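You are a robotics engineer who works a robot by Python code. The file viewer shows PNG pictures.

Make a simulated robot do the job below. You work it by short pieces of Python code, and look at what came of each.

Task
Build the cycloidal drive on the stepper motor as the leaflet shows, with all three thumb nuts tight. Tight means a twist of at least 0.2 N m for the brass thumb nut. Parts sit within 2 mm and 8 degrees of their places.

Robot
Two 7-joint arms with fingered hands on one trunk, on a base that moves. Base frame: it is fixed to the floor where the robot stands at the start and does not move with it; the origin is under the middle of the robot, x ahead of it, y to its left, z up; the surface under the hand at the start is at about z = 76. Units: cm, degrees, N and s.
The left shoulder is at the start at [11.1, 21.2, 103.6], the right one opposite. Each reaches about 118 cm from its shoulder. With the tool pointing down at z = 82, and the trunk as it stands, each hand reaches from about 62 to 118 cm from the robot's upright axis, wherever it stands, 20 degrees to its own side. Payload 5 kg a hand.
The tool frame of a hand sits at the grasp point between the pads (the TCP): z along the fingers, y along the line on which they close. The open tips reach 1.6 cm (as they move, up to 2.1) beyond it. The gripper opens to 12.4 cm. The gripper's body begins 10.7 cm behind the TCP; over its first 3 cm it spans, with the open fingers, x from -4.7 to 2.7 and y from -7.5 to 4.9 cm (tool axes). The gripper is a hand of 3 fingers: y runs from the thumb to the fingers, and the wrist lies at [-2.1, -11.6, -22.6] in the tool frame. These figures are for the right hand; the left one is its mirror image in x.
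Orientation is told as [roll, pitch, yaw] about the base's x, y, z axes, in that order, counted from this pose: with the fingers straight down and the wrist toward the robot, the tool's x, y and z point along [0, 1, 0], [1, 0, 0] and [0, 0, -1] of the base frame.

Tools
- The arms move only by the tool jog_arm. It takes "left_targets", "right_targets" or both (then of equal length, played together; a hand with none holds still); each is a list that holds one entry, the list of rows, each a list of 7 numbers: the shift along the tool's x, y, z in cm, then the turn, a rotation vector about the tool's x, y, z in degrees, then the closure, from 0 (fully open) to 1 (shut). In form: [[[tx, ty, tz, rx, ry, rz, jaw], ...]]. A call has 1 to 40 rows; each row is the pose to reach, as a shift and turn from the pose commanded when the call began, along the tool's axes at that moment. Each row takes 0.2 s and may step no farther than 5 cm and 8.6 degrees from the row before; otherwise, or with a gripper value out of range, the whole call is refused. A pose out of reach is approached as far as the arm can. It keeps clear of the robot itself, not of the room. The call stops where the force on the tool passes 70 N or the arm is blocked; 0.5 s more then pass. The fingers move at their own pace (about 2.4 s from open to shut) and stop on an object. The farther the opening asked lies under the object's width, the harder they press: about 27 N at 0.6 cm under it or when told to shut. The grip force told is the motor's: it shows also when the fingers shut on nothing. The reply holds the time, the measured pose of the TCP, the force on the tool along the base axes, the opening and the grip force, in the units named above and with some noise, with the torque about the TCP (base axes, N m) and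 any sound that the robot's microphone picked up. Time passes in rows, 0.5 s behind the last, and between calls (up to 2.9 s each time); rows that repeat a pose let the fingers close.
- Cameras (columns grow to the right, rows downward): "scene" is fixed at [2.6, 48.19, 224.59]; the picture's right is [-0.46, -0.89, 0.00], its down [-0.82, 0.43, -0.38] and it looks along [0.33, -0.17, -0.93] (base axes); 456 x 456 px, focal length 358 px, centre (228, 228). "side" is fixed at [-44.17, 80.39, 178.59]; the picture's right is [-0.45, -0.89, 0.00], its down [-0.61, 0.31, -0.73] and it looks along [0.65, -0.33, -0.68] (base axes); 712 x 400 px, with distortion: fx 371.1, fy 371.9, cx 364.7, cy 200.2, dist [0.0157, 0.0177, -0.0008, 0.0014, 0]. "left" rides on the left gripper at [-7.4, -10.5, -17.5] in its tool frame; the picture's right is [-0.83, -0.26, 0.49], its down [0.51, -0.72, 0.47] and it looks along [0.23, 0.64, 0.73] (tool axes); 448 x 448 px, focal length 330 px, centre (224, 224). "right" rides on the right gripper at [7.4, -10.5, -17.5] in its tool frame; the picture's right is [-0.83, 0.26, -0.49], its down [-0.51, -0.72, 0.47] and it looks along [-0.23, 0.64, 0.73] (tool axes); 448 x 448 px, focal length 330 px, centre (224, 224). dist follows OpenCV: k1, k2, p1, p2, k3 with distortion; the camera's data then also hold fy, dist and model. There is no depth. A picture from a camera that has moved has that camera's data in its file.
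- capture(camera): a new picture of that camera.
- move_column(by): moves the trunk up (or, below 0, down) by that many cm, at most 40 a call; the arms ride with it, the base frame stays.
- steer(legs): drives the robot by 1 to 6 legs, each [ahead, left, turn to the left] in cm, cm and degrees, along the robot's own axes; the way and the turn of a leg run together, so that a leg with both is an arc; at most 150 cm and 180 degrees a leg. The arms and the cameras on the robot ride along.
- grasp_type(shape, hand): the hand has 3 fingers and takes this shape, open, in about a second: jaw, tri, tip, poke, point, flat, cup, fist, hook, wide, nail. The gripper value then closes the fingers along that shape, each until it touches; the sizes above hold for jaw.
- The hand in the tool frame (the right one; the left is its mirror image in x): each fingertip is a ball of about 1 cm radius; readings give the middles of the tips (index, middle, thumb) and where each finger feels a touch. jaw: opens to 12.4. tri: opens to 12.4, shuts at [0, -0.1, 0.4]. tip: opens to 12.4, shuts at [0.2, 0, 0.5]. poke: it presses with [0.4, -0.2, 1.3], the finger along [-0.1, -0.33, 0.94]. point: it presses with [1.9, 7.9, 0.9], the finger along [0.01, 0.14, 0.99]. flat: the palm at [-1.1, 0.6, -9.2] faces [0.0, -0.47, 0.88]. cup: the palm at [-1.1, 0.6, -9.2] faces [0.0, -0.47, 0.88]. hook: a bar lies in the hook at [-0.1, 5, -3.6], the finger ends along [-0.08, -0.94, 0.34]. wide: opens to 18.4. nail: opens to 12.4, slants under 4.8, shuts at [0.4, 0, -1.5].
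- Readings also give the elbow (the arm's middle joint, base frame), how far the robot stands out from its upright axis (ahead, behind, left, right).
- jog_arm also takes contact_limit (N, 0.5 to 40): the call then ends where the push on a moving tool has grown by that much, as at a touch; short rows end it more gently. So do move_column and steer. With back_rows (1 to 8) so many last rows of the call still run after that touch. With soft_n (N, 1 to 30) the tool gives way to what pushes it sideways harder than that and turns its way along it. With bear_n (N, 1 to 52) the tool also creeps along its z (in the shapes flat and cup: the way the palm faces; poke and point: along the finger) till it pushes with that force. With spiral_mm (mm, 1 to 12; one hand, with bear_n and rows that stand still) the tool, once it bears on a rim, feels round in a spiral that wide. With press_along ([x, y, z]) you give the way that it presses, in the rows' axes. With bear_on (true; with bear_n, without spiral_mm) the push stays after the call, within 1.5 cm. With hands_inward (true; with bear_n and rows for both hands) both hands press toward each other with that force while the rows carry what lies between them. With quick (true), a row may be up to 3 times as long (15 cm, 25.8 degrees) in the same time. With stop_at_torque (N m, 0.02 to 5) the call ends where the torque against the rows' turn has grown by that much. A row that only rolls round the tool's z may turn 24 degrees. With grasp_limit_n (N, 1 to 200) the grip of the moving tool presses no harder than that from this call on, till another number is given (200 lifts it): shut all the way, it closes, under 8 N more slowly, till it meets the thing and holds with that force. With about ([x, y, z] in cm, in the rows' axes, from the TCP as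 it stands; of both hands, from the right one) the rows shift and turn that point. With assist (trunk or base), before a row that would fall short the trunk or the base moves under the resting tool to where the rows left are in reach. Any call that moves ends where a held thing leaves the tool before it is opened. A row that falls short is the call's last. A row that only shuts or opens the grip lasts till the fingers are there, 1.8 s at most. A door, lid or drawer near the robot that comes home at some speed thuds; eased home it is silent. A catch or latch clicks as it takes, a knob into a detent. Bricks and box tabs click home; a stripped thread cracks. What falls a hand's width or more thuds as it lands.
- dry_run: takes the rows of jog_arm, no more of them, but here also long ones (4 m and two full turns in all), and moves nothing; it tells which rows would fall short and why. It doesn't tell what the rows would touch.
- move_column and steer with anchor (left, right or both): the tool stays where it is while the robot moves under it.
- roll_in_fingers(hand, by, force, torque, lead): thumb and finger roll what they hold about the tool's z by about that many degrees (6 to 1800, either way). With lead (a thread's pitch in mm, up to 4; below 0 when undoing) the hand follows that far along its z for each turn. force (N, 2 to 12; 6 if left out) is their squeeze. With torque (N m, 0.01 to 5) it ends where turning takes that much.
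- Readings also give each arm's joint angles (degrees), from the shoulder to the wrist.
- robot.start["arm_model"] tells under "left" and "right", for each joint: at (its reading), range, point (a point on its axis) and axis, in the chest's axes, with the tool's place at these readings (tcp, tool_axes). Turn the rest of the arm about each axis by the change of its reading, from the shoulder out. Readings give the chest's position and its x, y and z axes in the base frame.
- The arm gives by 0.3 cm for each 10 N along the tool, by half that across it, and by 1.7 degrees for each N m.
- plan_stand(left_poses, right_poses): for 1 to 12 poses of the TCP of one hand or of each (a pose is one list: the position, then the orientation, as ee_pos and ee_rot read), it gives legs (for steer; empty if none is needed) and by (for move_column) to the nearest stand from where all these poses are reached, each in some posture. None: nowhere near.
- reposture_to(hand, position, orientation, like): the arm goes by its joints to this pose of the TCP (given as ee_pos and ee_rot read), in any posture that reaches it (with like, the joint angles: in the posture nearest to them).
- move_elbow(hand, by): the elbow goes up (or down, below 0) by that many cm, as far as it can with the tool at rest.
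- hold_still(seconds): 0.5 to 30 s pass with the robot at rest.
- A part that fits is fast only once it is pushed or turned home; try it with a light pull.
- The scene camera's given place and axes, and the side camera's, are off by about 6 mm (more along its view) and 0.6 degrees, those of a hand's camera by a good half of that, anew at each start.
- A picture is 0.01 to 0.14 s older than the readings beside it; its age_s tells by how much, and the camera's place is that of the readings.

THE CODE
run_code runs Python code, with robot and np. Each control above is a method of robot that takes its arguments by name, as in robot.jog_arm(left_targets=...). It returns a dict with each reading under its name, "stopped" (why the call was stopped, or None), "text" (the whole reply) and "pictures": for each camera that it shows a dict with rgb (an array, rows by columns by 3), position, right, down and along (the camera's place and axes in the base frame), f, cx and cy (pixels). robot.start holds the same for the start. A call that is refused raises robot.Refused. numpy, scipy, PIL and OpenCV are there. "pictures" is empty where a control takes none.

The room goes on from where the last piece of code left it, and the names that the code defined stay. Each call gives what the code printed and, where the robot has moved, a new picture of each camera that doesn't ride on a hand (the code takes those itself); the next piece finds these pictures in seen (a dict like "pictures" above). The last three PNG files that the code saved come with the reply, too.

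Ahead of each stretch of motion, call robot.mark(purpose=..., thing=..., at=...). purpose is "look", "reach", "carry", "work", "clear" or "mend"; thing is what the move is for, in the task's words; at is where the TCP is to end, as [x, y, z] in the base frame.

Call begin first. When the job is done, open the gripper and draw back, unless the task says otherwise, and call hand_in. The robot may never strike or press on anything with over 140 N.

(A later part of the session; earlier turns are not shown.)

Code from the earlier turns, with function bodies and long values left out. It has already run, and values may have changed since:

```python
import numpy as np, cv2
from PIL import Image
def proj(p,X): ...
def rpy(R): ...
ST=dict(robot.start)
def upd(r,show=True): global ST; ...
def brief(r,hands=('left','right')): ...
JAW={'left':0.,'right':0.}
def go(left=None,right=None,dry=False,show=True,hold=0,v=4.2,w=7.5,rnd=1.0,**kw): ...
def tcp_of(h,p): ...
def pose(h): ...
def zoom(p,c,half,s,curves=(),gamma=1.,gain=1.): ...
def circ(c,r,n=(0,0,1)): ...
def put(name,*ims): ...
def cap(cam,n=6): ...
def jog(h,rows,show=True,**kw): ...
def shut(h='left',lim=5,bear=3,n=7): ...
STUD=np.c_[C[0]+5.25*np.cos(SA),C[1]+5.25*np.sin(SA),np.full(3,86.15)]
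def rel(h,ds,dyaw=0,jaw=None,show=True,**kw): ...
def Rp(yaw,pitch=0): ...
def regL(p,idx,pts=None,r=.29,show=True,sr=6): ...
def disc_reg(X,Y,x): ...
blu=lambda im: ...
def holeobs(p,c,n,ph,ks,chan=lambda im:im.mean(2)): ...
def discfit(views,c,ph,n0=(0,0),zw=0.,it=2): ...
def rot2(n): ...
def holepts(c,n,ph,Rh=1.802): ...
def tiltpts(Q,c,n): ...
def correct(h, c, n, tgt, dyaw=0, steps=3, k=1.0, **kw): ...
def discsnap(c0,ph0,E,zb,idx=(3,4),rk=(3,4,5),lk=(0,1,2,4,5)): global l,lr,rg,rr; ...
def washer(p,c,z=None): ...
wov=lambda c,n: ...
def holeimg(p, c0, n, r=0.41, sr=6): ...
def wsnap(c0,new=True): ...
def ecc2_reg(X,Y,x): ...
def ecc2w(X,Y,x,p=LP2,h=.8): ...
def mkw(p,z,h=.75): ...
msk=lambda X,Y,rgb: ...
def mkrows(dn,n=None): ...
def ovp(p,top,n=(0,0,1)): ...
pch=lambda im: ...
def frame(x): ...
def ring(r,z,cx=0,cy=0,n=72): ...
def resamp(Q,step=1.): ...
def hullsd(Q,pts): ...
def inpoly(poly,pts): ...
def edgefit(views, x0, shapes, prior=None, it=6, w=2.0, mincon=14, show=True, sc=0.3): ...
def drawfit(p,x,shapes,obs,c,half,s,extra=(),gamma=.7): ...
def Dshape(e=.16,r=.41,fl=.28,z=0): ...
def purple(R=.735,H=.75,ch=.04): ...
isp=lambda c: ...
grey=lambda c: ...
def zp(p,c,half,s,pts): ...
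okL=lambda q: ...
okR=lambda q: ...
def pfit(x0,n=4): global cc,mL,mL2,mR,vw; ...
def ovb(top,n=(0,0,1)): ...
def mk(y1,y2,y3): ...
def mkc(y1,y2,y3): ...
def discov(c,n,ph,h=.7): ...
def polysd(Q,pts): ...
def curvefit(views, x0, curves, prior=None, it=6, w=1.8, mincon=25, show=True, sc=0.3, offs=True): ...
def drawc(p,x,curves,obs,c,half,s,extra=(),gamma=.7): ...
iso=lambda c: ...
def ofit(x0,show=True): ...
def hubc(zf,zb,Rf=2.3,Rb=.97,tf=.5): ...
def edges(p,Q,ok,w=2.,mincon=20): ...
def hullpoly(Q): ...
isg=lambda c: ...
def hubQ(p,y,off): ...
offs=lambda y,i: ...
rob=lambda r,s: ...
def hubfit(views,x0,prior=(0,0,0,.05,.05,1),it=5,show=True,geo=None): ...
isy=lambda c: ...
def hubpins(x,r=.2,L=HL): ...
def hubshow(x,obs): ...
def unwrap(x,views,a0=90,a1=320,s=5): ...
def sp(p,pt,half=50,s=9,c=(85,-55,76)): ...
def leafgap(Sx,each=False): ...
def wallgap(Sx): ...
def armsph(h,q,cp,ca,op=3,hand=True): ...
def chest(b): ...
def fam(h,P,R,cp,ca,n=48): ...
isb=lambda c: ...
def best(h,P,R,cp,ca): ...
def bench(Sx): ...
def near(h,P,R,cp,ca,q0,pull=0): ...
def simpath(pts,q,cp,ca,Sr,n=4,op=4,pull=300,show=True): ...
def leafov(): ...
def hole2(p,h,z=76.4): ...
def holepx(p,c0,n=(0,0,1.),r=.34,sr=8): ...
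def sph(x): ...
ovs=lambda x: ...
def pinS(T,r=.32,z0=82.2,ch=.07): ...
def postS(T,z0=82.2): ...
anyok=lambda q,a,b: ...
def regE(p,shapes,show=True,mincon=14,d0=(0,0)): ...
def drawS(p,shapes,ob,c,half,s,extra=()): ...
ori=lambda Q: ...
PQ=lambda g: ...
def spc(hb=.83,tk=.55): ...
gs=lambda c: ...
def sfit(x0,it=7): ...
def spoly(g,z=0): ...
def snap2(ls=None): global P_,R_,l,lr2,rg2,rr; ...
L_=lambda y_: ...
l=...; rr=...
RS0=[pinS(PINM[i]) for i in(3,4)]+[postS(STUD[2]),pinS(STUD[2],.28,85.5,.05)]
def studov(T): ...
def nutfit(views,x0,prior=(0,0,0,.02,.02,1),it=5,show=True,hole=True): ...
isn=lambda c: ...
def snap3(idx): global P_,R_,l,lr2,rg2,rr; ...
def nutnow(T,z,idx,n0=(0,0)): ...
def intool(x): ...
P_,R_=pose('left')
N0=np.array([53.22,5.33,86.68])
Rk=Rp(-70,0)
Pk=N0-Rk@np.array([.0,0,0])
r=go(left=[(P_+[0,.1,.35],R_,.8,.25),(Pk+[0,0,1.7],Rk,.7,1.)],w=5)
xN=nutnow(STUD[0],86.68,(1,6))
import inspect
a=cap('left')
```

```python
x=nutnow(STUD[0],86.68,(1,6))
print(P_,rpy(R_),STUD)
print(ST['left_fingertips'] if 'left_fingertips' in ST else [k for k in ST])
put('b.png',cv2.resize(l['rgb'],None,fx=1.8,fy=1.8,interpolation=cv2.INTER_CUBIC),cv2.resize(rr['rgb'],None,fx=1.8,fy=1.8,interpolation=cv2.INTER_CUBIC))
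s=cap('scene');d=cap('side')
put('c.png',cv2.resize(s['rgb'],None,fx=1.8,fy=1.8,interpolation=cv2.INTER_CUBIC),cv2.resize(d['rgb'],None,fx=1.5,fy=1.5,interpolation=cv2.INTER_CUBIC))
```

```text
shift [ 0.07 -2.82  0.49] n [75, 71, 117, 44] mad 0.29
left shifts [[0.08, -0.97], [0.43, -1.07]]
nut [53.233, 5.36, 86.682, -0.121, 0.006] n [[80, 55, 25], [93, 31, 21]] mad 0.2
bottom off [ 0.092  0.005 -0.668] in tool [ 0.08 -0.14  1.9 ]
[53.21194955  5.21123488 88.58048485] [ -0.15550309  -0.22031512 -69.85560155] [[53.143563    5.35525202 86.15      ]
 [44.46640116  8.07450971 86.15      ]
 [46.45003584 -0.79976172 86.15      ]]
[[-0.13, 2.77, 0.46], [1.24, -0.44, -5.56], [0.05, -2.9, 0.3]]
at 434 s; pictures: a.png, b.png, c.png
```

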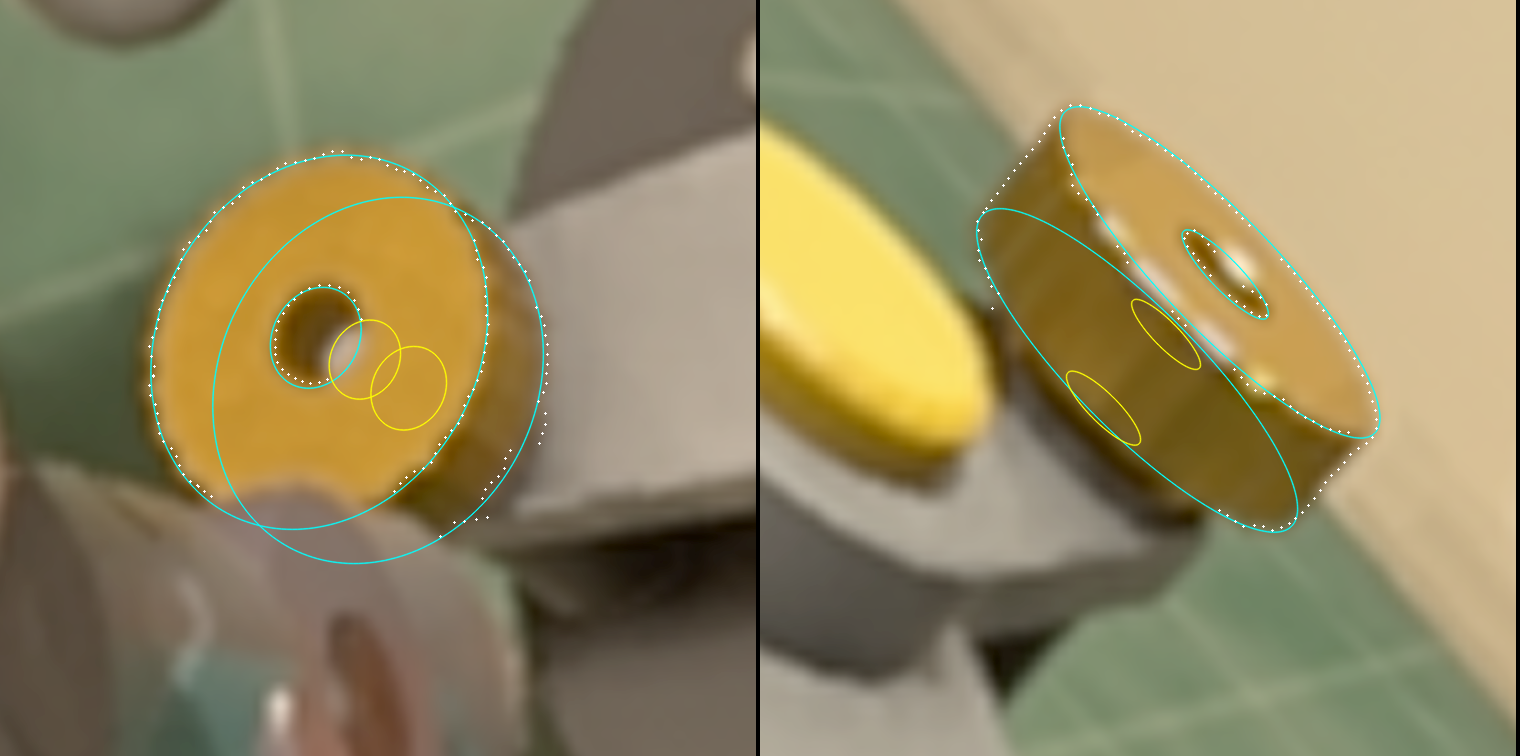

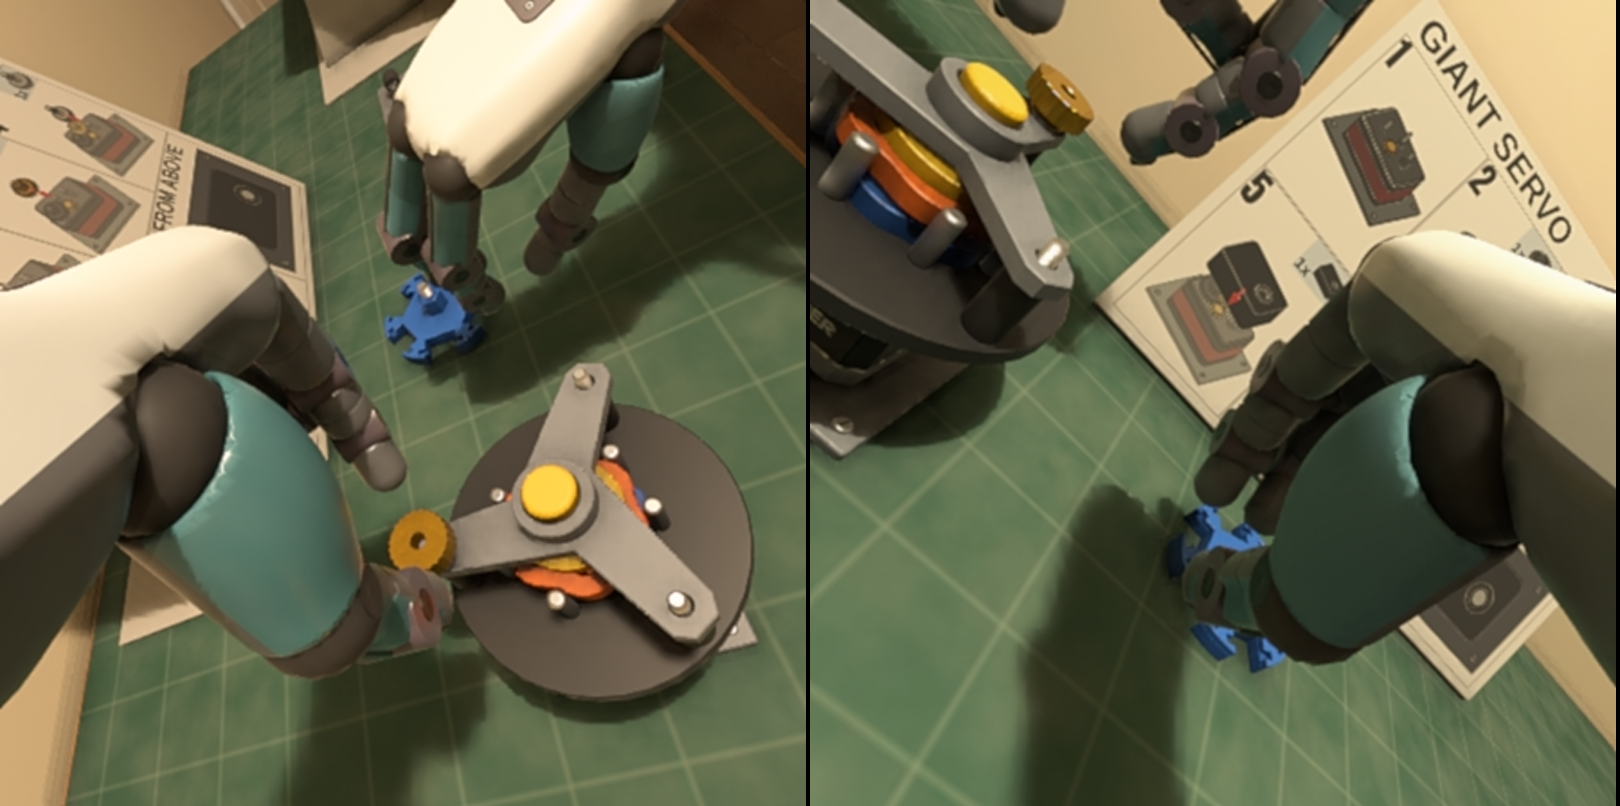

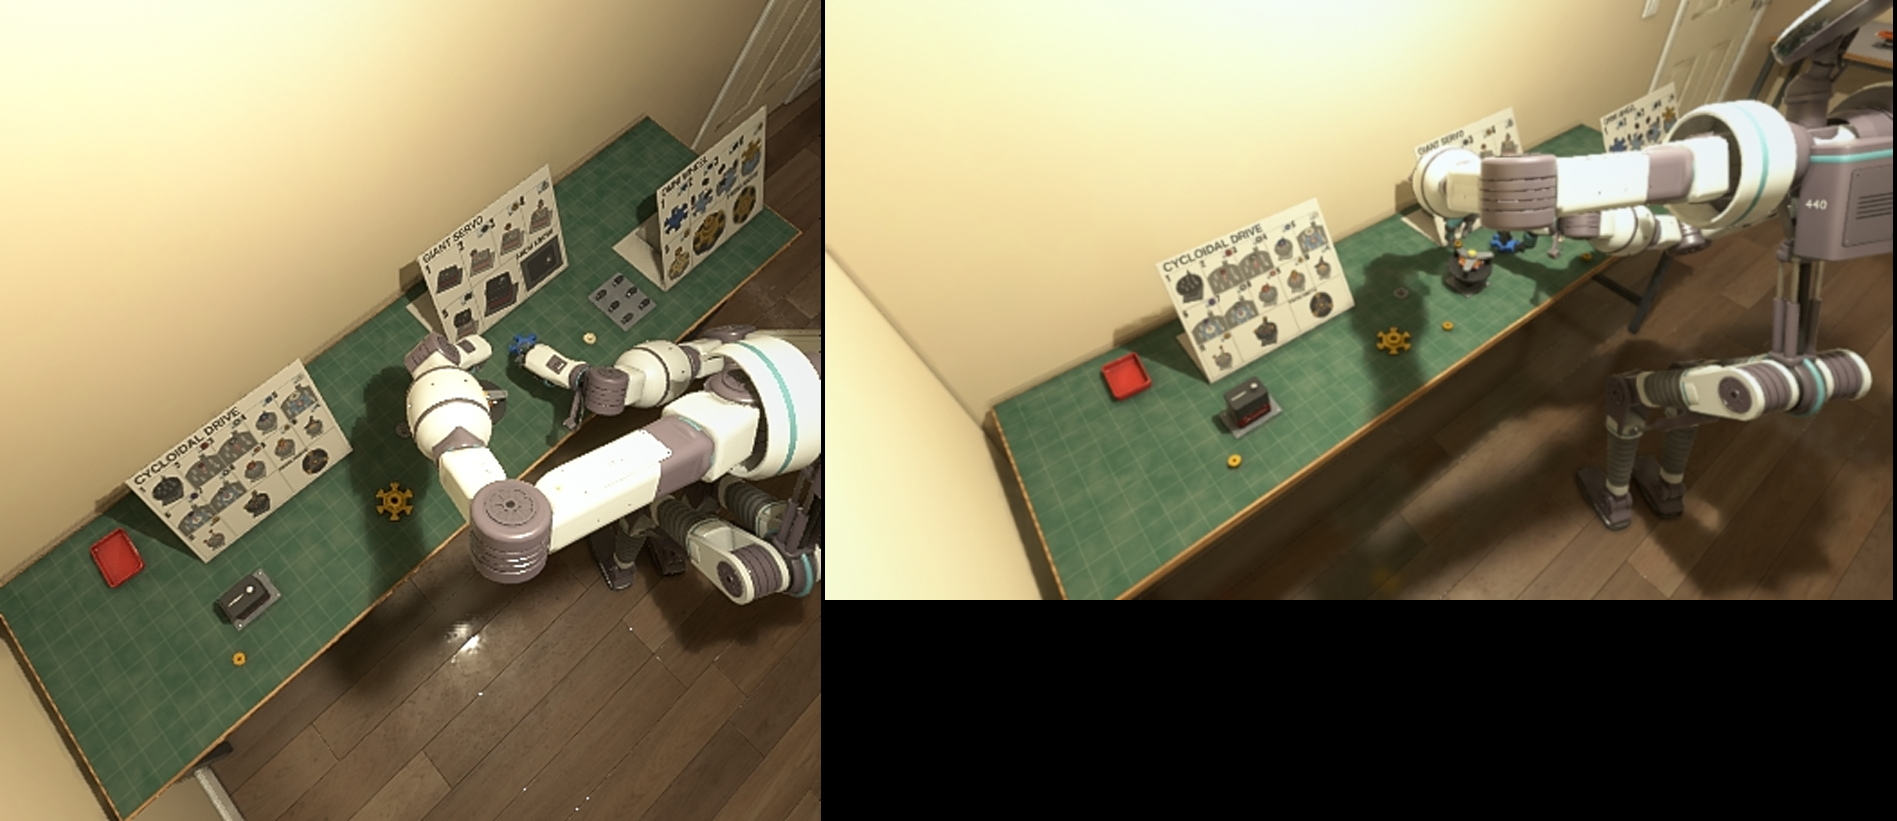

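```python
robot.mark(purpose='reach',thing='brass thumb nut',at=[53.2,5.3,86.8])
Pn,Rn=pose('left')
d=Rn@np.array([0.08,-0.07,0]); d[2]=86.85-Pn[2]
s=np.array([.3,.6,.85,1.])
r=rel('left',np.c_[np.outer(np.minimum(1,s*2),d[:2]),s*d[2]],dyaw=s*5,jaw=0.72,contact_limit=4)
print(r['left_fingertips'])
```

```text
t 435.6 stopped: None
  left [53.06, 5.52, 86.79] [-0.3, -0.1, -65.0] F [0.3, -0.4, 0.2] T [0.02, 0.03, 0.0] w 3.32 g 0.1 q [82.7, 111.4, -84.4, 115.7, 131.9, -40.5, -74.3] el [12.88, 25.93, 131.29]
  | left joints allow a turn about the tool's z of: [150.0, -30.0]
[[-0.07, 2.76, 0.52], [1.24, -0.44, -5.56], [0.02, -2.78, 0.47]]
at 436 s; pictures: scene, side
```

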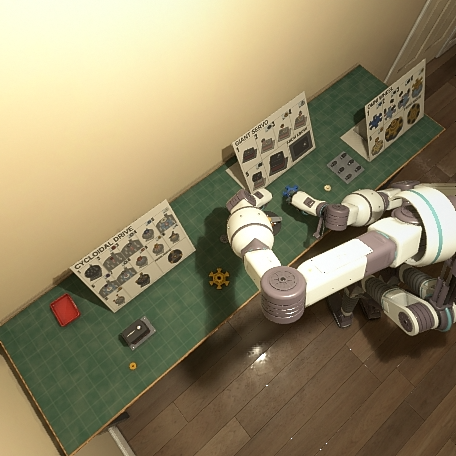

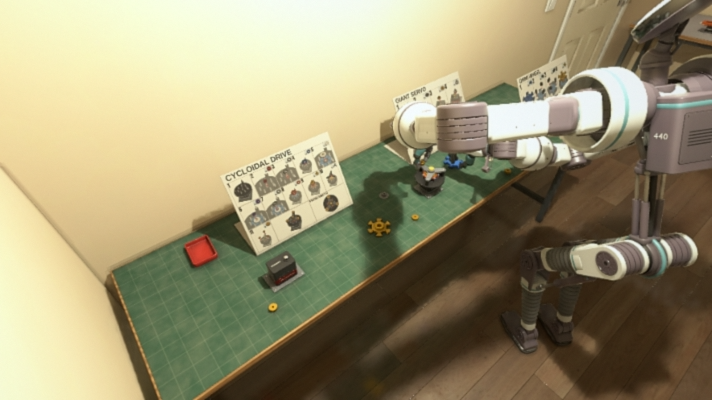

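```python
l=cap('left',8); rr=cap('right',8); P_,R_=tcp_of('left',l)
rg2,_=regE(rr,RS0,d0=(0,-2))
try:
    lr2=regL(l,(1,6))
    ZT=P_[2]
    print(P_, 'nut in tool',intool(x).round(2), (R_.T@(x[:3]-P_)).round(2))
except Exception as e: print(e)
tips=[P_+R_@np.array(t) for t in ST['left_fingertips']]
put('a.png',zoom(lr2,x[:3],70,5.5,[circ(x[:3],1.27) if False else x[:3],tips[0],tips[2]]),zoom(rg2,x[:3],70,5.5,[x[:3],tips[0],tips[2]]))
```

```text
shift [ 0.14 -2.65  0.43] n [74, 67, 112, 41] mad 0.29
left shifts [[0.54, -0.15], [0.72, 0.19]]
[53.20859194  5.35846204 86.6978972 ] nut in tool [-0.02 -0.02  0.02] [0.02 0.01 0.02]
at 436 s; pictures: a.png
```

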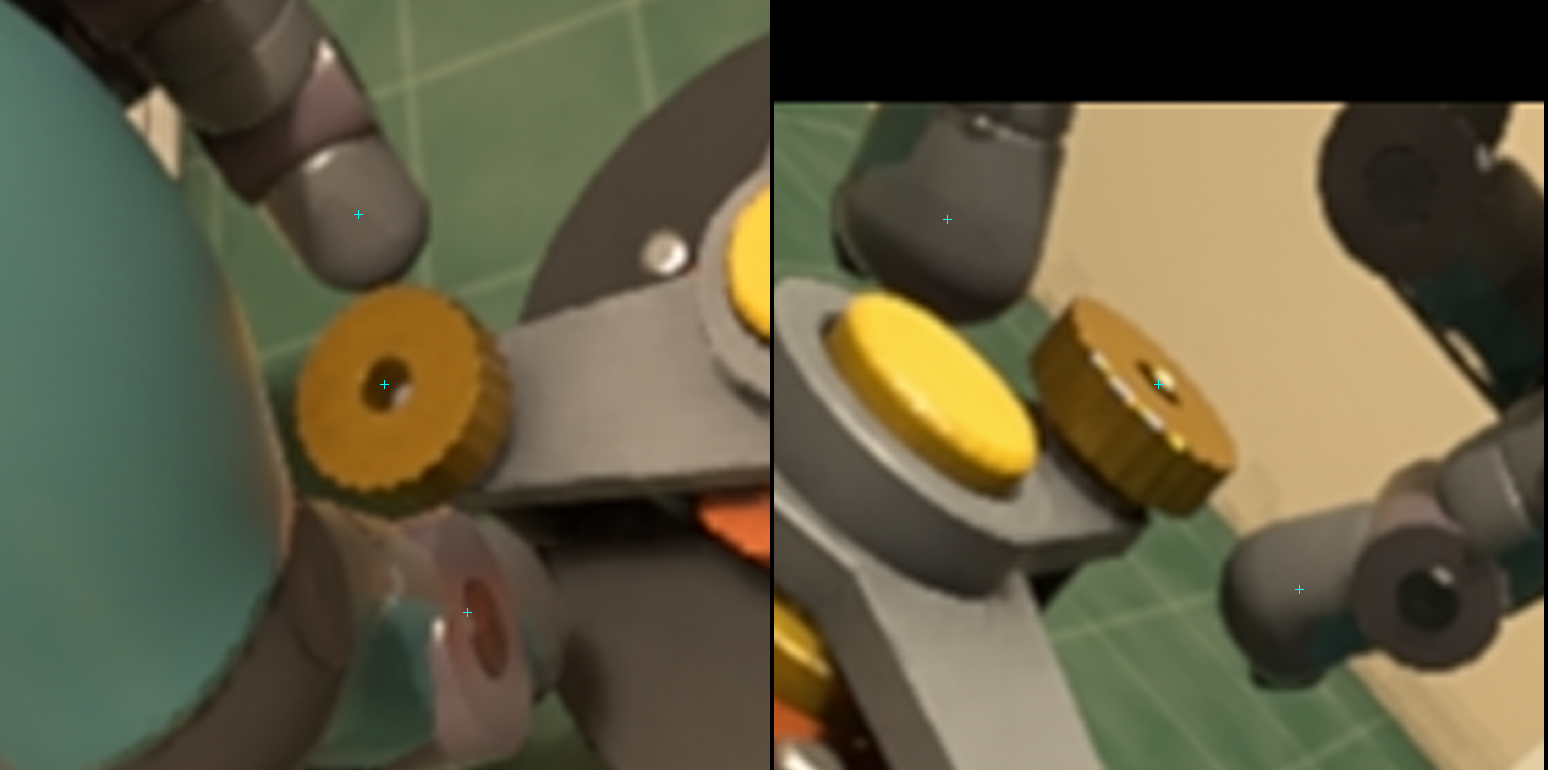

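```python
robot.mark(purpose='work',thing='brass thumb nut',at=[53.1,5.5,86.8])
r=jog('left',[[0,0,0,0,0,0,1]]*3,grasp_limit_n=18)
print(r['left_fingertips']); print(r['text'])
```

```text
t 437.5 stopped: None
  left [53.08, 5.5, 86.75] [-0.3, -0.2, -65.0] F [1.2, -0.5, 0.0] T [-0.02, -0.01, 0.04] w 1.99 g 18.1 q [82.8, 111.4, -84.5, 115.7, 132.0, -40.4, -74.3] el [12.88, 25.93, 131.29]
  | left_mean force: [0.24, -0.31, 0.2]
  | left_touch: [[-0.18, 1.1, 0.51], -, [-0.01, -1.3, 0.32]]
  | right_mean force: [-0.04, -0.05, 0.15]
  | left joints allow a turn about the tool's z of: [150.0, -30.0]
[[-0.22, 1.77, 0.54], [1.21, -0.48, -6.87], [-0.03, -2.12, 0.28]]
time: 437.5
left_ee_pos: [53.08, 5.5, 86.75]
left_ee_rot: [-0.3, -0.2, -65.0]
left_contact_force: [1.2, -0.5, 0.0]
left_mean force: [0.24, -0.31, 0.2]
left_ft_torque: [-0.02, -0.01, 0.04]
left_width: 1.99
left_gripper_force: 18.1
left_shape: tip
left_fingertips: [[-0.22, 1.77, 0.54], [1.21, -0.48, -6.87], [-0.03, -2.12, 0.28]]
left_touch: [[-0.18, 1.1, 0.51], -, [-0.01, -1.3, 0.32]]
left_joint angles: [82.8, 111.4, -84.5, 115.7, 132.0, -40.4, -74.3]
left_elbow: [12.88, 25.93, 131.29]
right_ee_pos: [49.81, -10.85, 82.98]
right_ee_rot: [-15.1, -17.7, 24.3]
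right_contact_force: [0.6, 0.2, 0.3]
right_mean force: [-0.04, -0.05, 0.15]
right_ft_torque: [0.0, 0.02, 0.02]
right_width: 1.71
right_gripper_force: 0.1
right_shape: jaw
right_fingertips: [[0.77, 1.86, 0.47], [-1.55, 1.77, 0.45], [0.01, -1.8, 0.27]]
right_joint angles: [61.6, -11.4, -87.7, 107.7, -19.0, -97.0, 47.0]
right_elbow: [30.76, -56.0, 84.64]
left joints allow a turn about the tool's z of: [150.0, -30.0]
trunk travel left (down, up): [-42.4, 13.9]
robot x, y, heading: [0.09, -40.06, -14.2]
stands out: [46.2, 26.2, 79.4, 28.9]
chest position: [6.18, -41.43, 124.02]
chest axes: [[0.8571, -0.2133, -0.4688], [0.2415, 0.9704, 0.0], [0.455, -0.1132, 0.8833]]
at 438 s; pictures: scene, side
```

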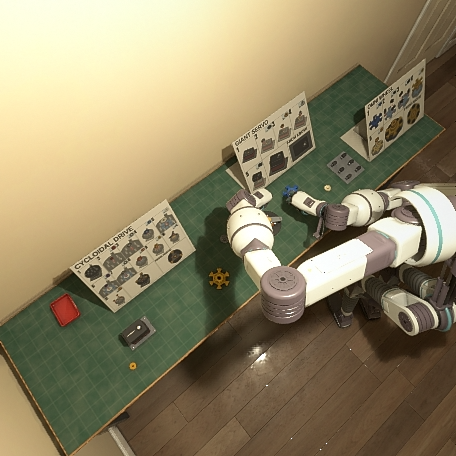

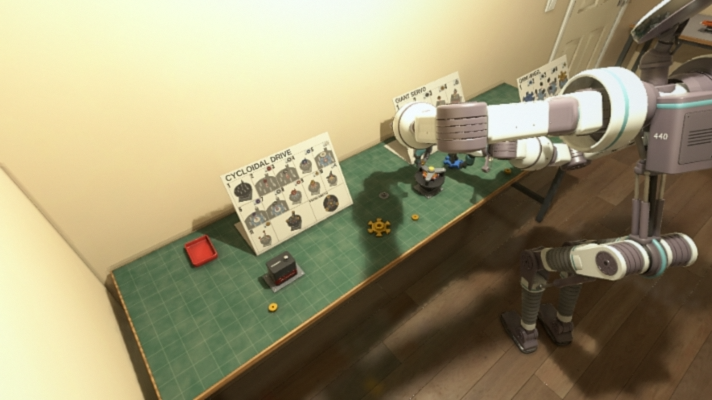

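```python
l0=cap('left',8); rr0=cap('right',8)
n=22
rows=[[0,0,0,0,0,1.4*(i+1),1] for i in range(n)]
r=jog('left',rows,stop_at_torque=0.26,about=[-0.05,-0.05,0.4])
l1=cap('left',8); rr1=cap('right',8)
Ts=[robot.capture(camera='left') for i in range(3)]
print([k for k in Ts[0]])
put('a.png',zoom(rr0,x[:3],50,7),zoom(rr1,x[:3],50,7))
put('b.png',zoom(l0,x[:3],50,7),zoom(l1,x[:3],50,7))
```

```text
t 443.8 stopped: None
  left [53.06, 5.47, 86.81] [-0.2, -0.4, -95.4] F [-4.4, -2.1, 0.0] T [-0.02, 0.0, 0.22] w 1.87 g 18.1 q [84.6, 104.7, -81.8, 108.7, 132.2, -62.4, -96.2] el [17.75, 26.19, 128.36]
  | left_touch: [[-0.32, 1.23, 0.49], -, [-0.08, -1.28, 0.24]]
  | left joints allow a turn about the tool's z of: [120.0, -60.0]
['stopped', 'text', 'taken', 'pictures']
at 444 s; pictures: scene, side, a.png, b.png
```

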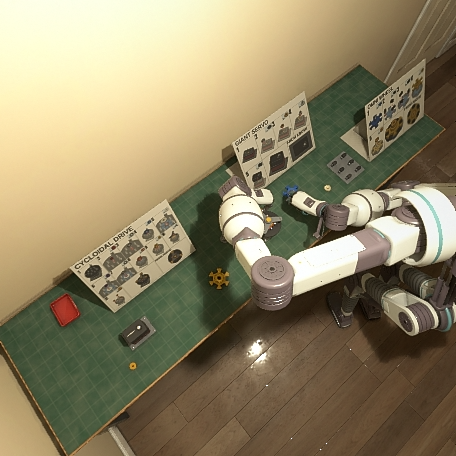

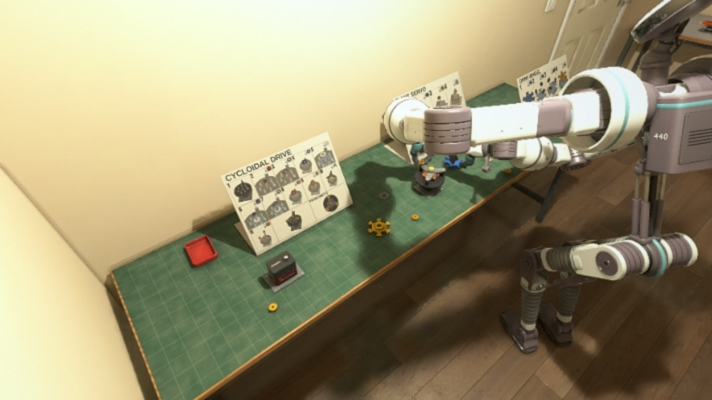

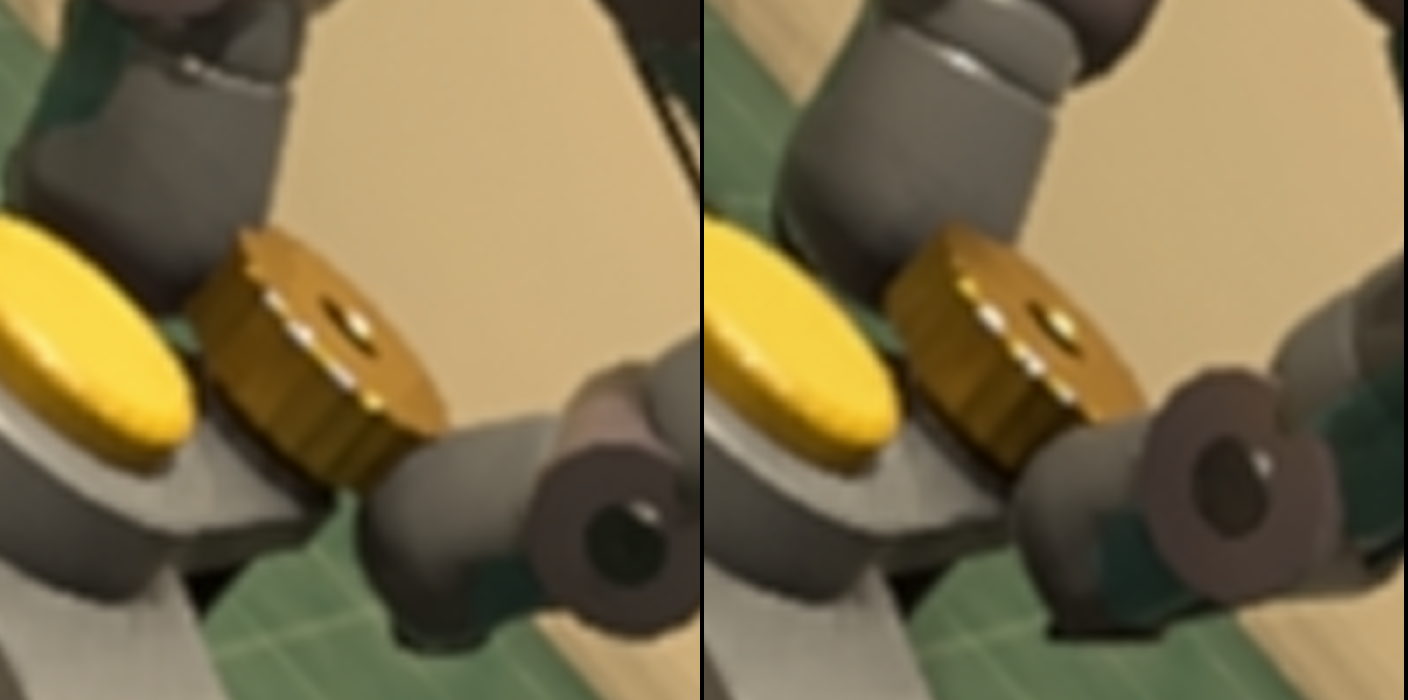

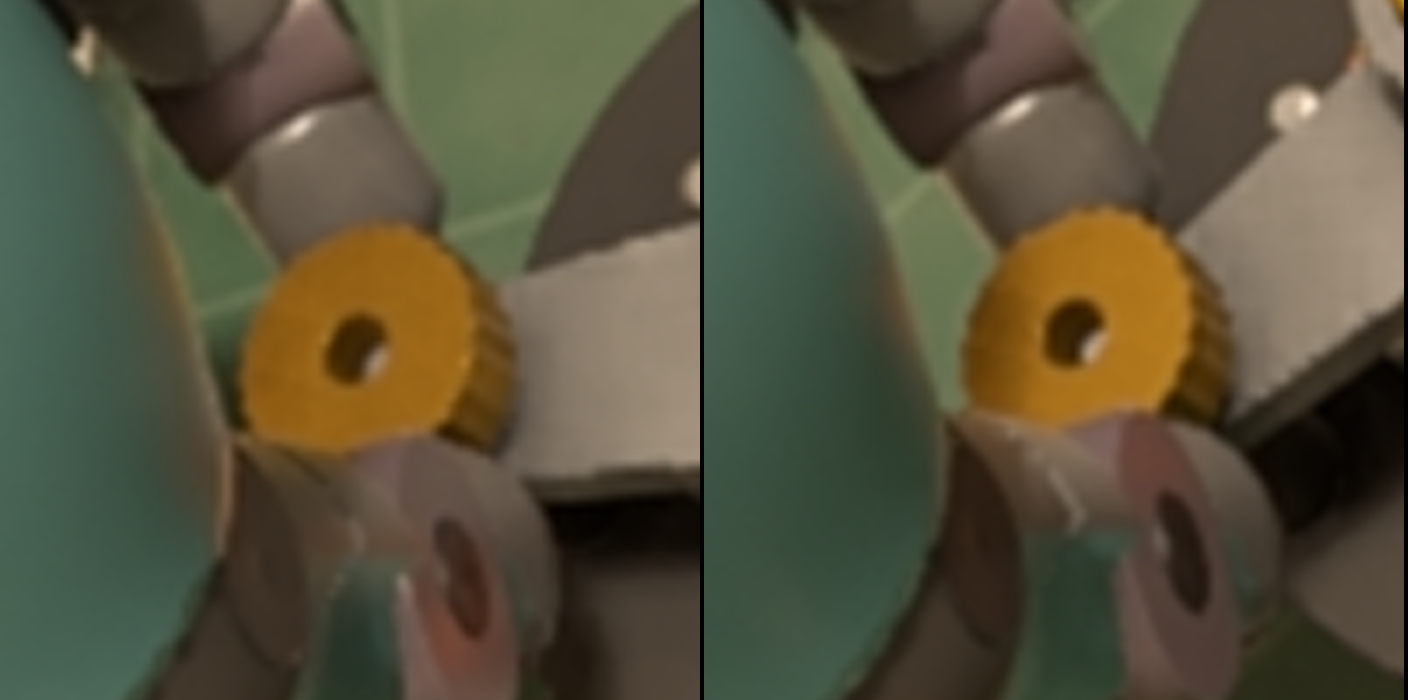

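```python
rows=[[0,0,0,0,0,0,.74],[0,0,0,0,0,-8,.74],[0,0,0,0,0,-20,.74],[0,0,0,0,0,-29,.74]]
r=jog('left',rows,about=[-0.05,-0.05,0.4])
l=cap('left',8); rr0=cap('right',8); P_,R_=tcp_of('left',l); lr2=regL(l,(1,6)); ZT=P_[2]
print(P_, 'nut in tool',intool(x).round(2), r['left_fingertips'])
put('a.png',zoom(lr2,x[:3],50,7),zoom(rr0,x[:3],50,7))
```

```text
t 446.9 stopped: None
  left [53.35, 5.55, 86.79] [-0.4, -0.1, -66.9] F [0.3, 0.3, 0.9] T [-0.01, 0.01, -0.04] w 3.09 g 0.0 q [81.8, 110.9, -83.4, 115.0, 132.7, -41.8, -76.1] el [13.4, 25.84, 131.42]
  | left joints allow a turn about the tool's z of: [150.0, -40.0]
left shifts [[0.79, 0.47], [0.92, 0.35]]
[53.30127788  5.38455542 86.75077985] nut in tool [-0.12 -0.06  0.07] [[-0.23, 2.69, 0.6], [1.31, -0.53, -5.67], [0.02, -2.62, 0.44]]
at 447 s; pictures: scene, side, a.png
```

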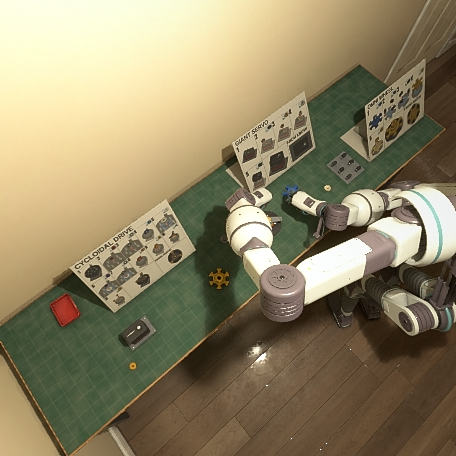

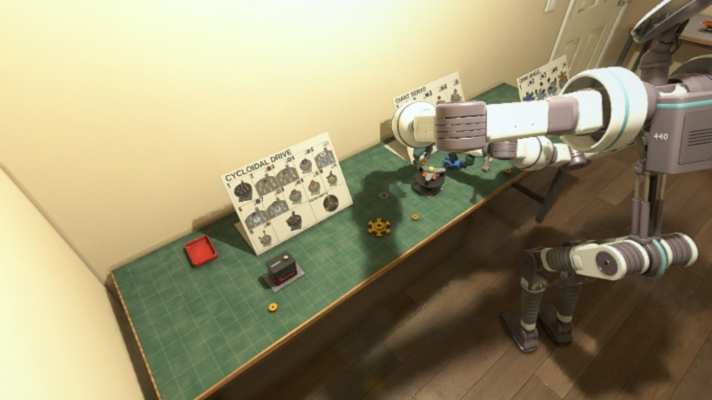

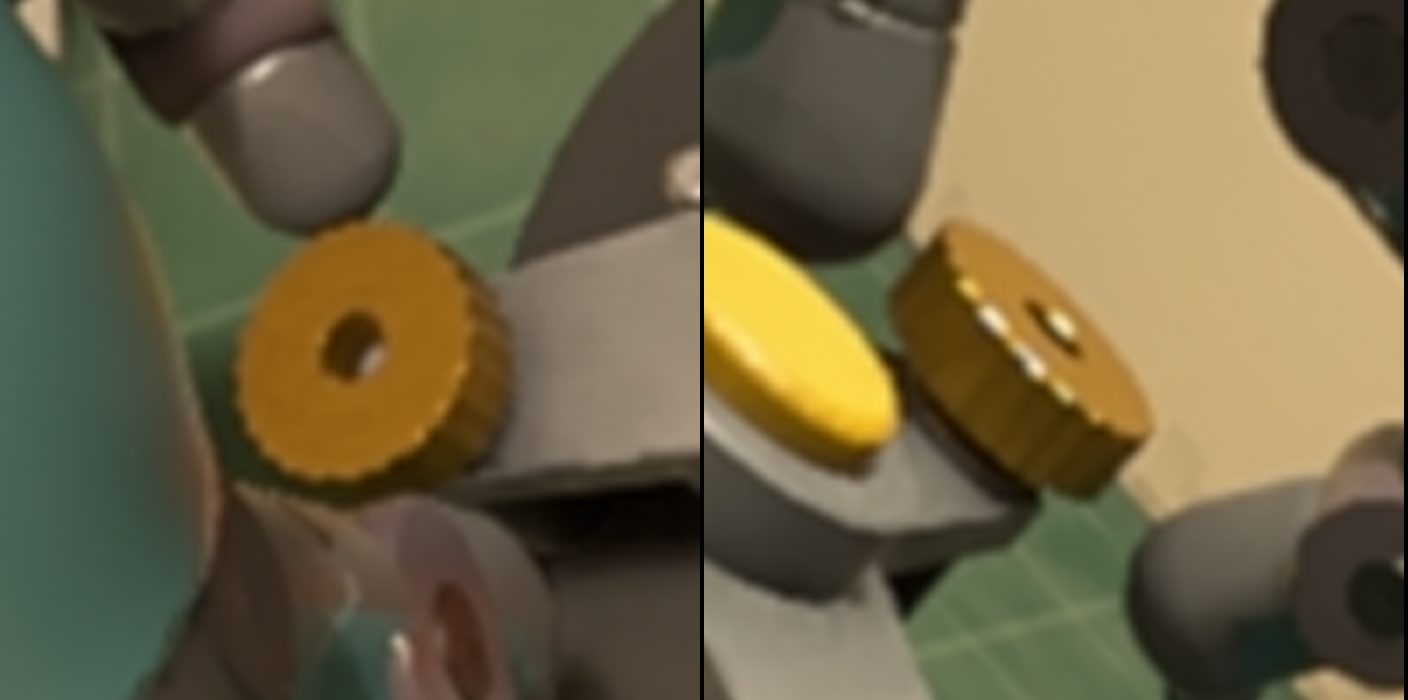

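```python
r=jog('left',[[0,0,0,0,0,0,1]]*2,grasp_limit_n=25)
print(r['left_fingertips'])
if r['left_gripper_force']>18:
    rr0=cap('right',8); l0=cap('left',8)
    r=jog('left',[[0,0,0,0,0,1.5*(i+1),1] for i in range(16)],stop_at_torque=0.29,about=[-0.1,-0.05,0.4])
    print(r['left_fingertips'])
    l1=cap('left',8); rr1=cap('right',8)
    put('a.png',zoom(rr0,x[:3],50,7),zoom(rr1,x[:3],50,7))
    put('b.png',zoom(l0,x[:3],50,7),zoom(l1,x[:3],50,7))
```

```text
t 448.4 stopped: None
  left [53.36, 5.55, 86.76] [-0.2, -0.4, -66.9] F [1.4, -1.5, -1.2] T [-0.02, -0.01, 0.01] w 1.82 g 25.1 q [82.0, 111.0, -83.6, 115.1, 132.8, -41.6, -76.4] el [13.45, 26.16, 131.25]
  | left_mean force: [0.62, -1.05, -0.08]
  | left_touch: [[-0.2, 1.17, 0.51], -, [0.0, -1.33, 0.33]]
  | right_mean force: [0.26, -0.16, 0.02]
  | left joints allow a turn about the tool's z of: [150.0, -40.0]
[[-0.18, 1.77, 0.48], [1.35, -0.54, -6.66], [0.03, -2.09, 0.34]]
t 452.9 stopped: None
  left [53.44, 5.48, 86.84] [0.1, -0.2, -90.1] F [6.7, 0.1, 0.1] T [-0.1, -0.05, 0.23] w 1.8 g 24.7 q [83.4, 105.9, -81.3, 109.8, 132.5, -58.3, -92.8] el [16.89, 26.15, 128.79]
  | left_touch: [[-0.4, 1.17, 0.48], -, [-0.31, -1.31, 0.28]]
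  | left joints allow a turn about the tool's z of: [120.0, -60.0]
[[-0.26, 1.76, 0.56], [1.28, -0.34, -7.13], [-0.07, -1.99, 0.32]]
at 453 s; pictures: scene, side, a.png, b.png
```

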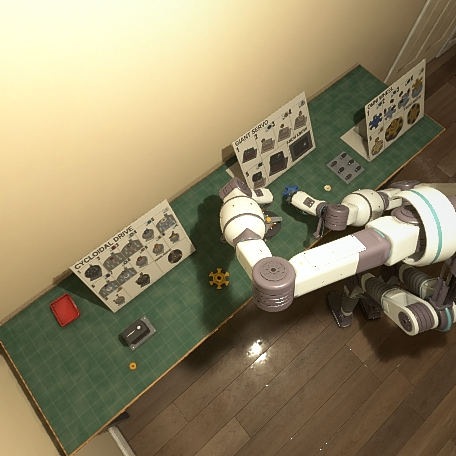

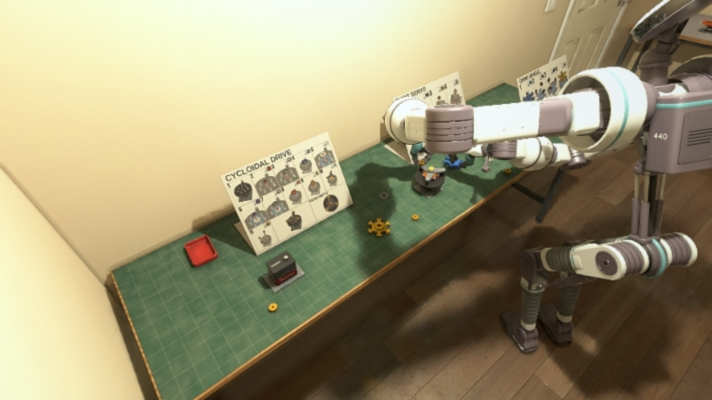

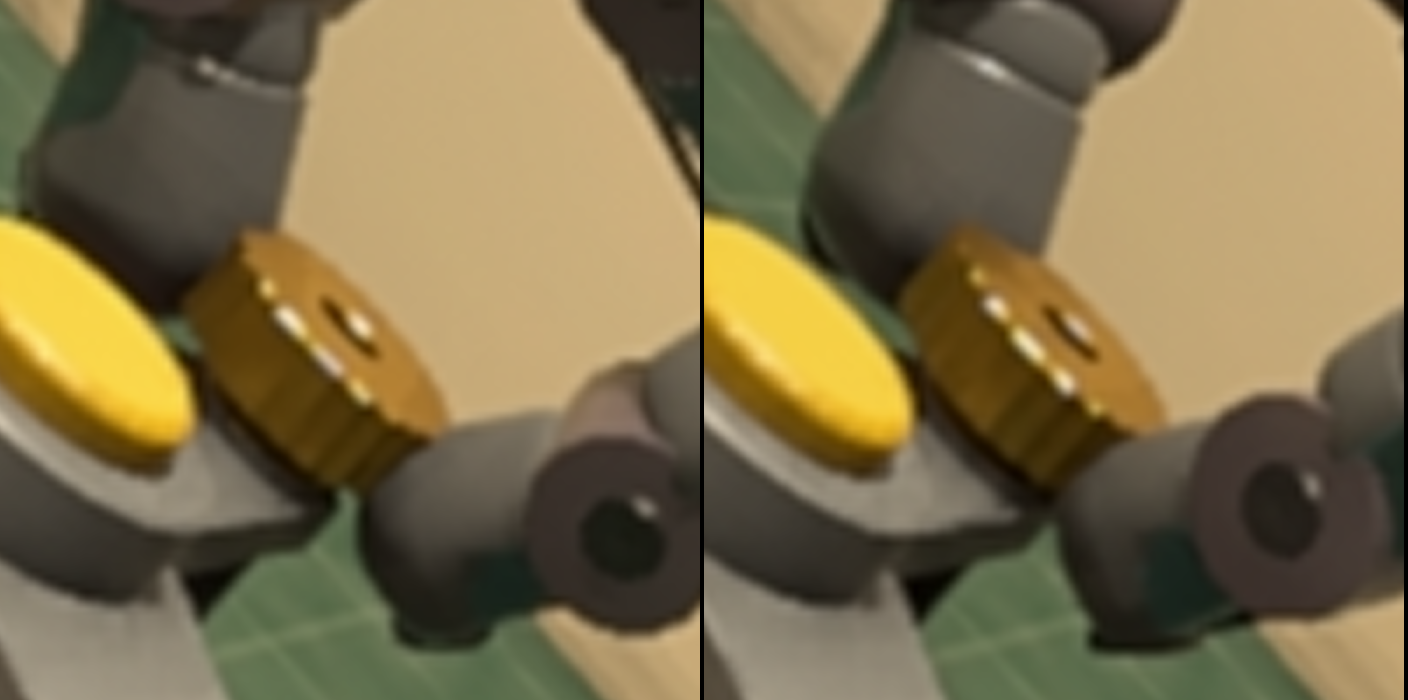

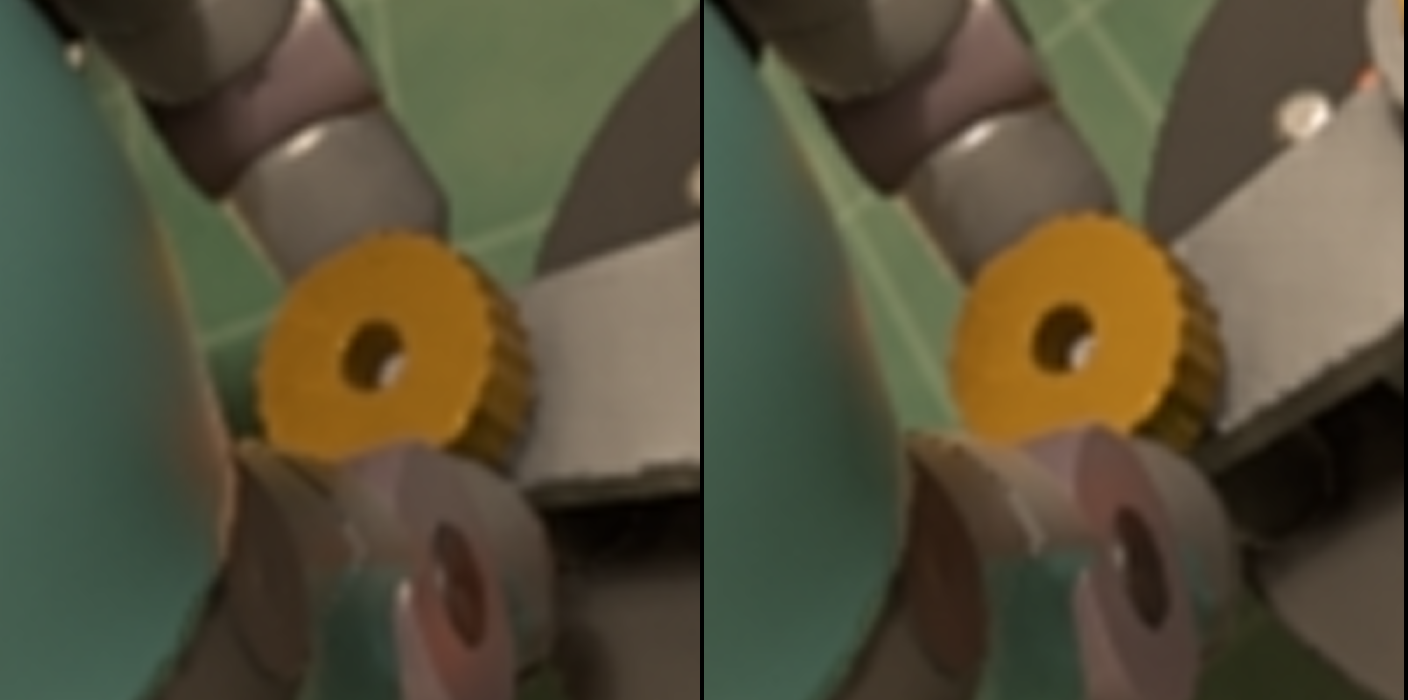

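```python
T=[]
for i in range(4):
    r=robot.hold_still(seconds=0.5); upd(r,False); T.append(r['left_ft_torque']); print(r['time'],r['left_contact_force'],r['left_ft_torque'],r['right_ft_torque'],r['left_touch'])
print(np.mean(T,0))
print([ln for ln in r['text'].split('\n') if 'sound' in ln or 'heard' in ln])
# unwrap the knurl of the nut in the right camera
def unwrap(p,c,zs=np.linspace(-.08,-.75,12),a=np.arange(150,390,1.)):
    A=np.radians(a); out=[]
    for z in zs:
        uv=proj(p,np.c_[c[0]+1.27*np.cos(A),c[1]+1.27*np.sin(A),np.full(len(A),c[2]+z)])
        out.append(cv2.remap(p['rgb'].astype(np.float32),(uv[:,0]-.5).astype(np.float32)[None],(uv[:,1]-.5).astype(np.float32)[None],cv2.INTER_CUBIC)[0])
    return np.array(out)
ims=[]
for p in (rr,rr0,rr1):
    g,_=regE(p,RS0,d0=(0,-2)); xx,_=nutfit([g],x,prior=(1,1,5,1,1,1),it=3)
    ims.append(cv2.resize(np.clip(unwrap(g,xx[:3],np.linspace(.05,-.8,16))*1.7,0,255).astype(np.uint8),None,fx=6,fy=8,interpolation=cv2.INTER_CUBIC))
Image.fromarray(np.vstack(ims)).save('a.png')
```

```text
453.4 [5.9, 0.0, -0.1] [-0.04, -0.03, 0.28] [0.01, 0.03, 0.0] [[-0.36, 1.15, 0.51], None, [-0.23, -1.29, 0.32]]
453.9 [5.2, 0.0, -0.6] [-0.09, -0.06, 0.23] [0.02, -0.01, 0.0] [[-0.45, 1.09, 0.54], None, [-0.25, -1.26, 0.37]]
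454.4 [6.1, -0.3, 0.1] [-0.02, -0.07, 0.21] [0.01, 0.01, 0.0] [[-0.38, 1.05, 0.54], None, [-0.2, -1.3, 0.28]]
454.9 [6.2, -0.4, -0.5] [-0.02, -0.07, 0.21] [-0.01, 0.0, 0.0] [[-0.4, 1.09, 0.44], None, [-0.21, -1.28, 0.31]]
[-0.0425 -0.0575  0.2325]
[]
shift [ 0.14 -2.65  0.43] n [74, 67, 112, 41] mad 0.29
nut [53.361, 5.441, 86.634, -0.126, -0.132] n [[96, 27, 23]] mad 0.17
shift [ 0.11 -2.69  0.47] n [67, 71, 118, 39] mad 0.27
nut [53.375, 5.404, 86.633, -0.229, -0.011] n [[61, 22, 16]] mad 0.18
shift [ 2.59 -2.28  0.43] n [75, 79, 111, 43] mad 0.29
nut [53.181, 5.356, 86.668, 0.108, 0.208] n [[55, 23, 17]] mad 0.17
at 455 s; pictures: scene, side, a.png
```

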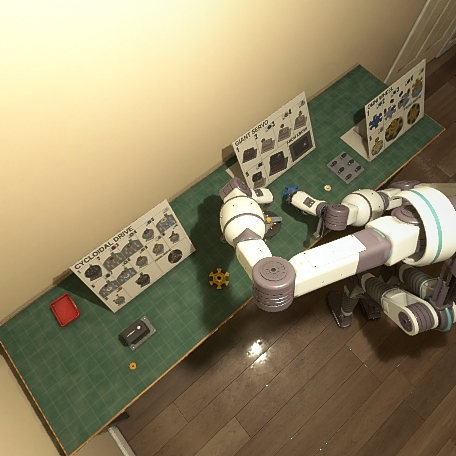

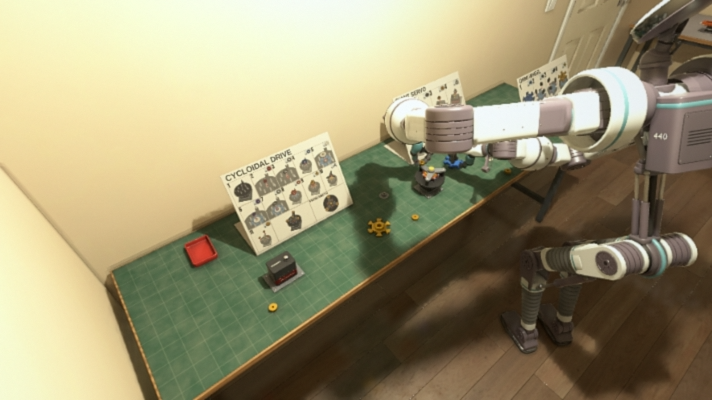

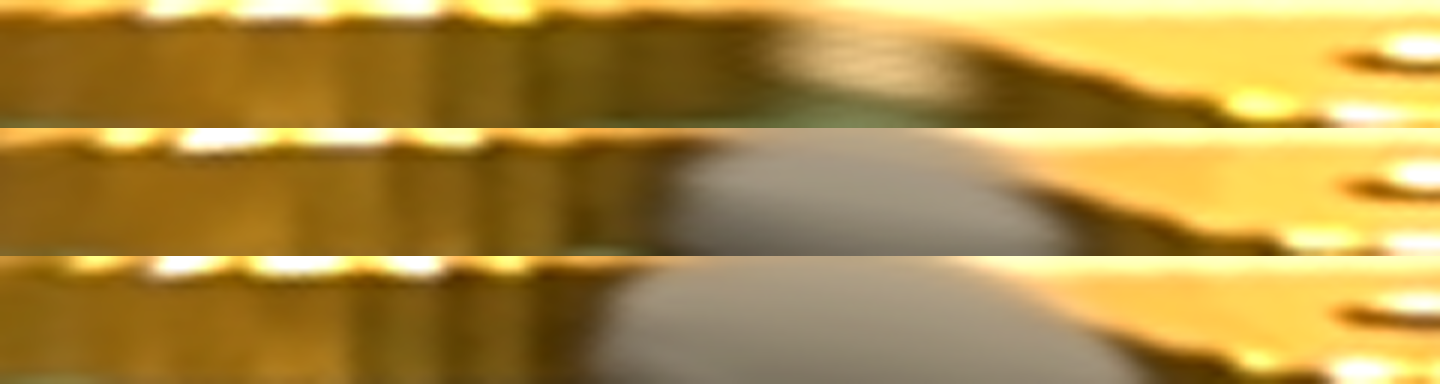

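```python
rows=[[-0.15*min(1,(i+1)/4),0,0,0,0,1.0*(i+1),1] for i in range(7)]
r=jog('left',rows,stop_at_torque=0.1,about=[-0.25,-0.1,0.4],grasp_limit_n=27)
rr2=cap('right',8)
def knurl(ps,x,RS=None,a=np.arange(150,270,1.)):
    ims=[]
    for p in ps:
        g,_=regE(p,RS or RS0,d0=(0,-2)); xx,_=nutfit([g],x,prior=(1,1,5,1,1,1),it=3)
        ims.append(cv2.resize(np.clip(unwrap(g,xx[:3],np.linspace(.05,-.8,16),a)*1.7,0,255).astype(np.uint8),None,fx=10,fy=8,interpolation=cv2.INTER_CUBIC))
    Image.fromarray(np.vstack(ims)).save('a.png')
knurl((rr,rr0,rr1,rr2),x)
```

```text
t 456.5 stopped: None
  left [53.31, 5.28, 86.76] [0.0, 0.0, -97.1] F [6.8, -2.9, 0.0] T [-0.1, -0.06, 0.25] w 1.77 g 27.4 q [83.4, 104.4, -80.4, 108.7, 131.6, -63.0, -97.0] el [17.91, 26.28, 128.12]
  | left_touch: [[-0.33, 1.25, 0.47], -, [-0.08, -1.29, 0.37]]
  | left joints allow a turn about the tool's z of: [120.0, -70.0]
shift [ 0.14 -2.65  0.43] n [74, 67, 112, 41] mad 0.29
nut [53.361, 5.441, 86.634, -0.126, -0.132] n [[96, 27, 23]] mad 0.17
shift [ 0.11 -2.69  0.47] n [67, 71, 118, 39] mad 0.27
nut [53.375, 5.404, 86.633, -0.229, -0.011] n [[61, 22, 16]] mad 0.18
shift [ 2.59 -2.28  0.43] n [75, 79, 111, 43] mad 0.29
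nut [53.181, 5.356, 86.668, 0.108, 0.208] n [[55, 23, 17]] mad 0.17
shift [ 2.59 -2.4   0.41] n [76, 69, 118, 37] mad 0.22
nut [53.14, 5.339, 86.672, 0.103, 0.252] n [[57, 19, 16]] mad 0.15
at 457 s; pictures: scene, side, a.png
```

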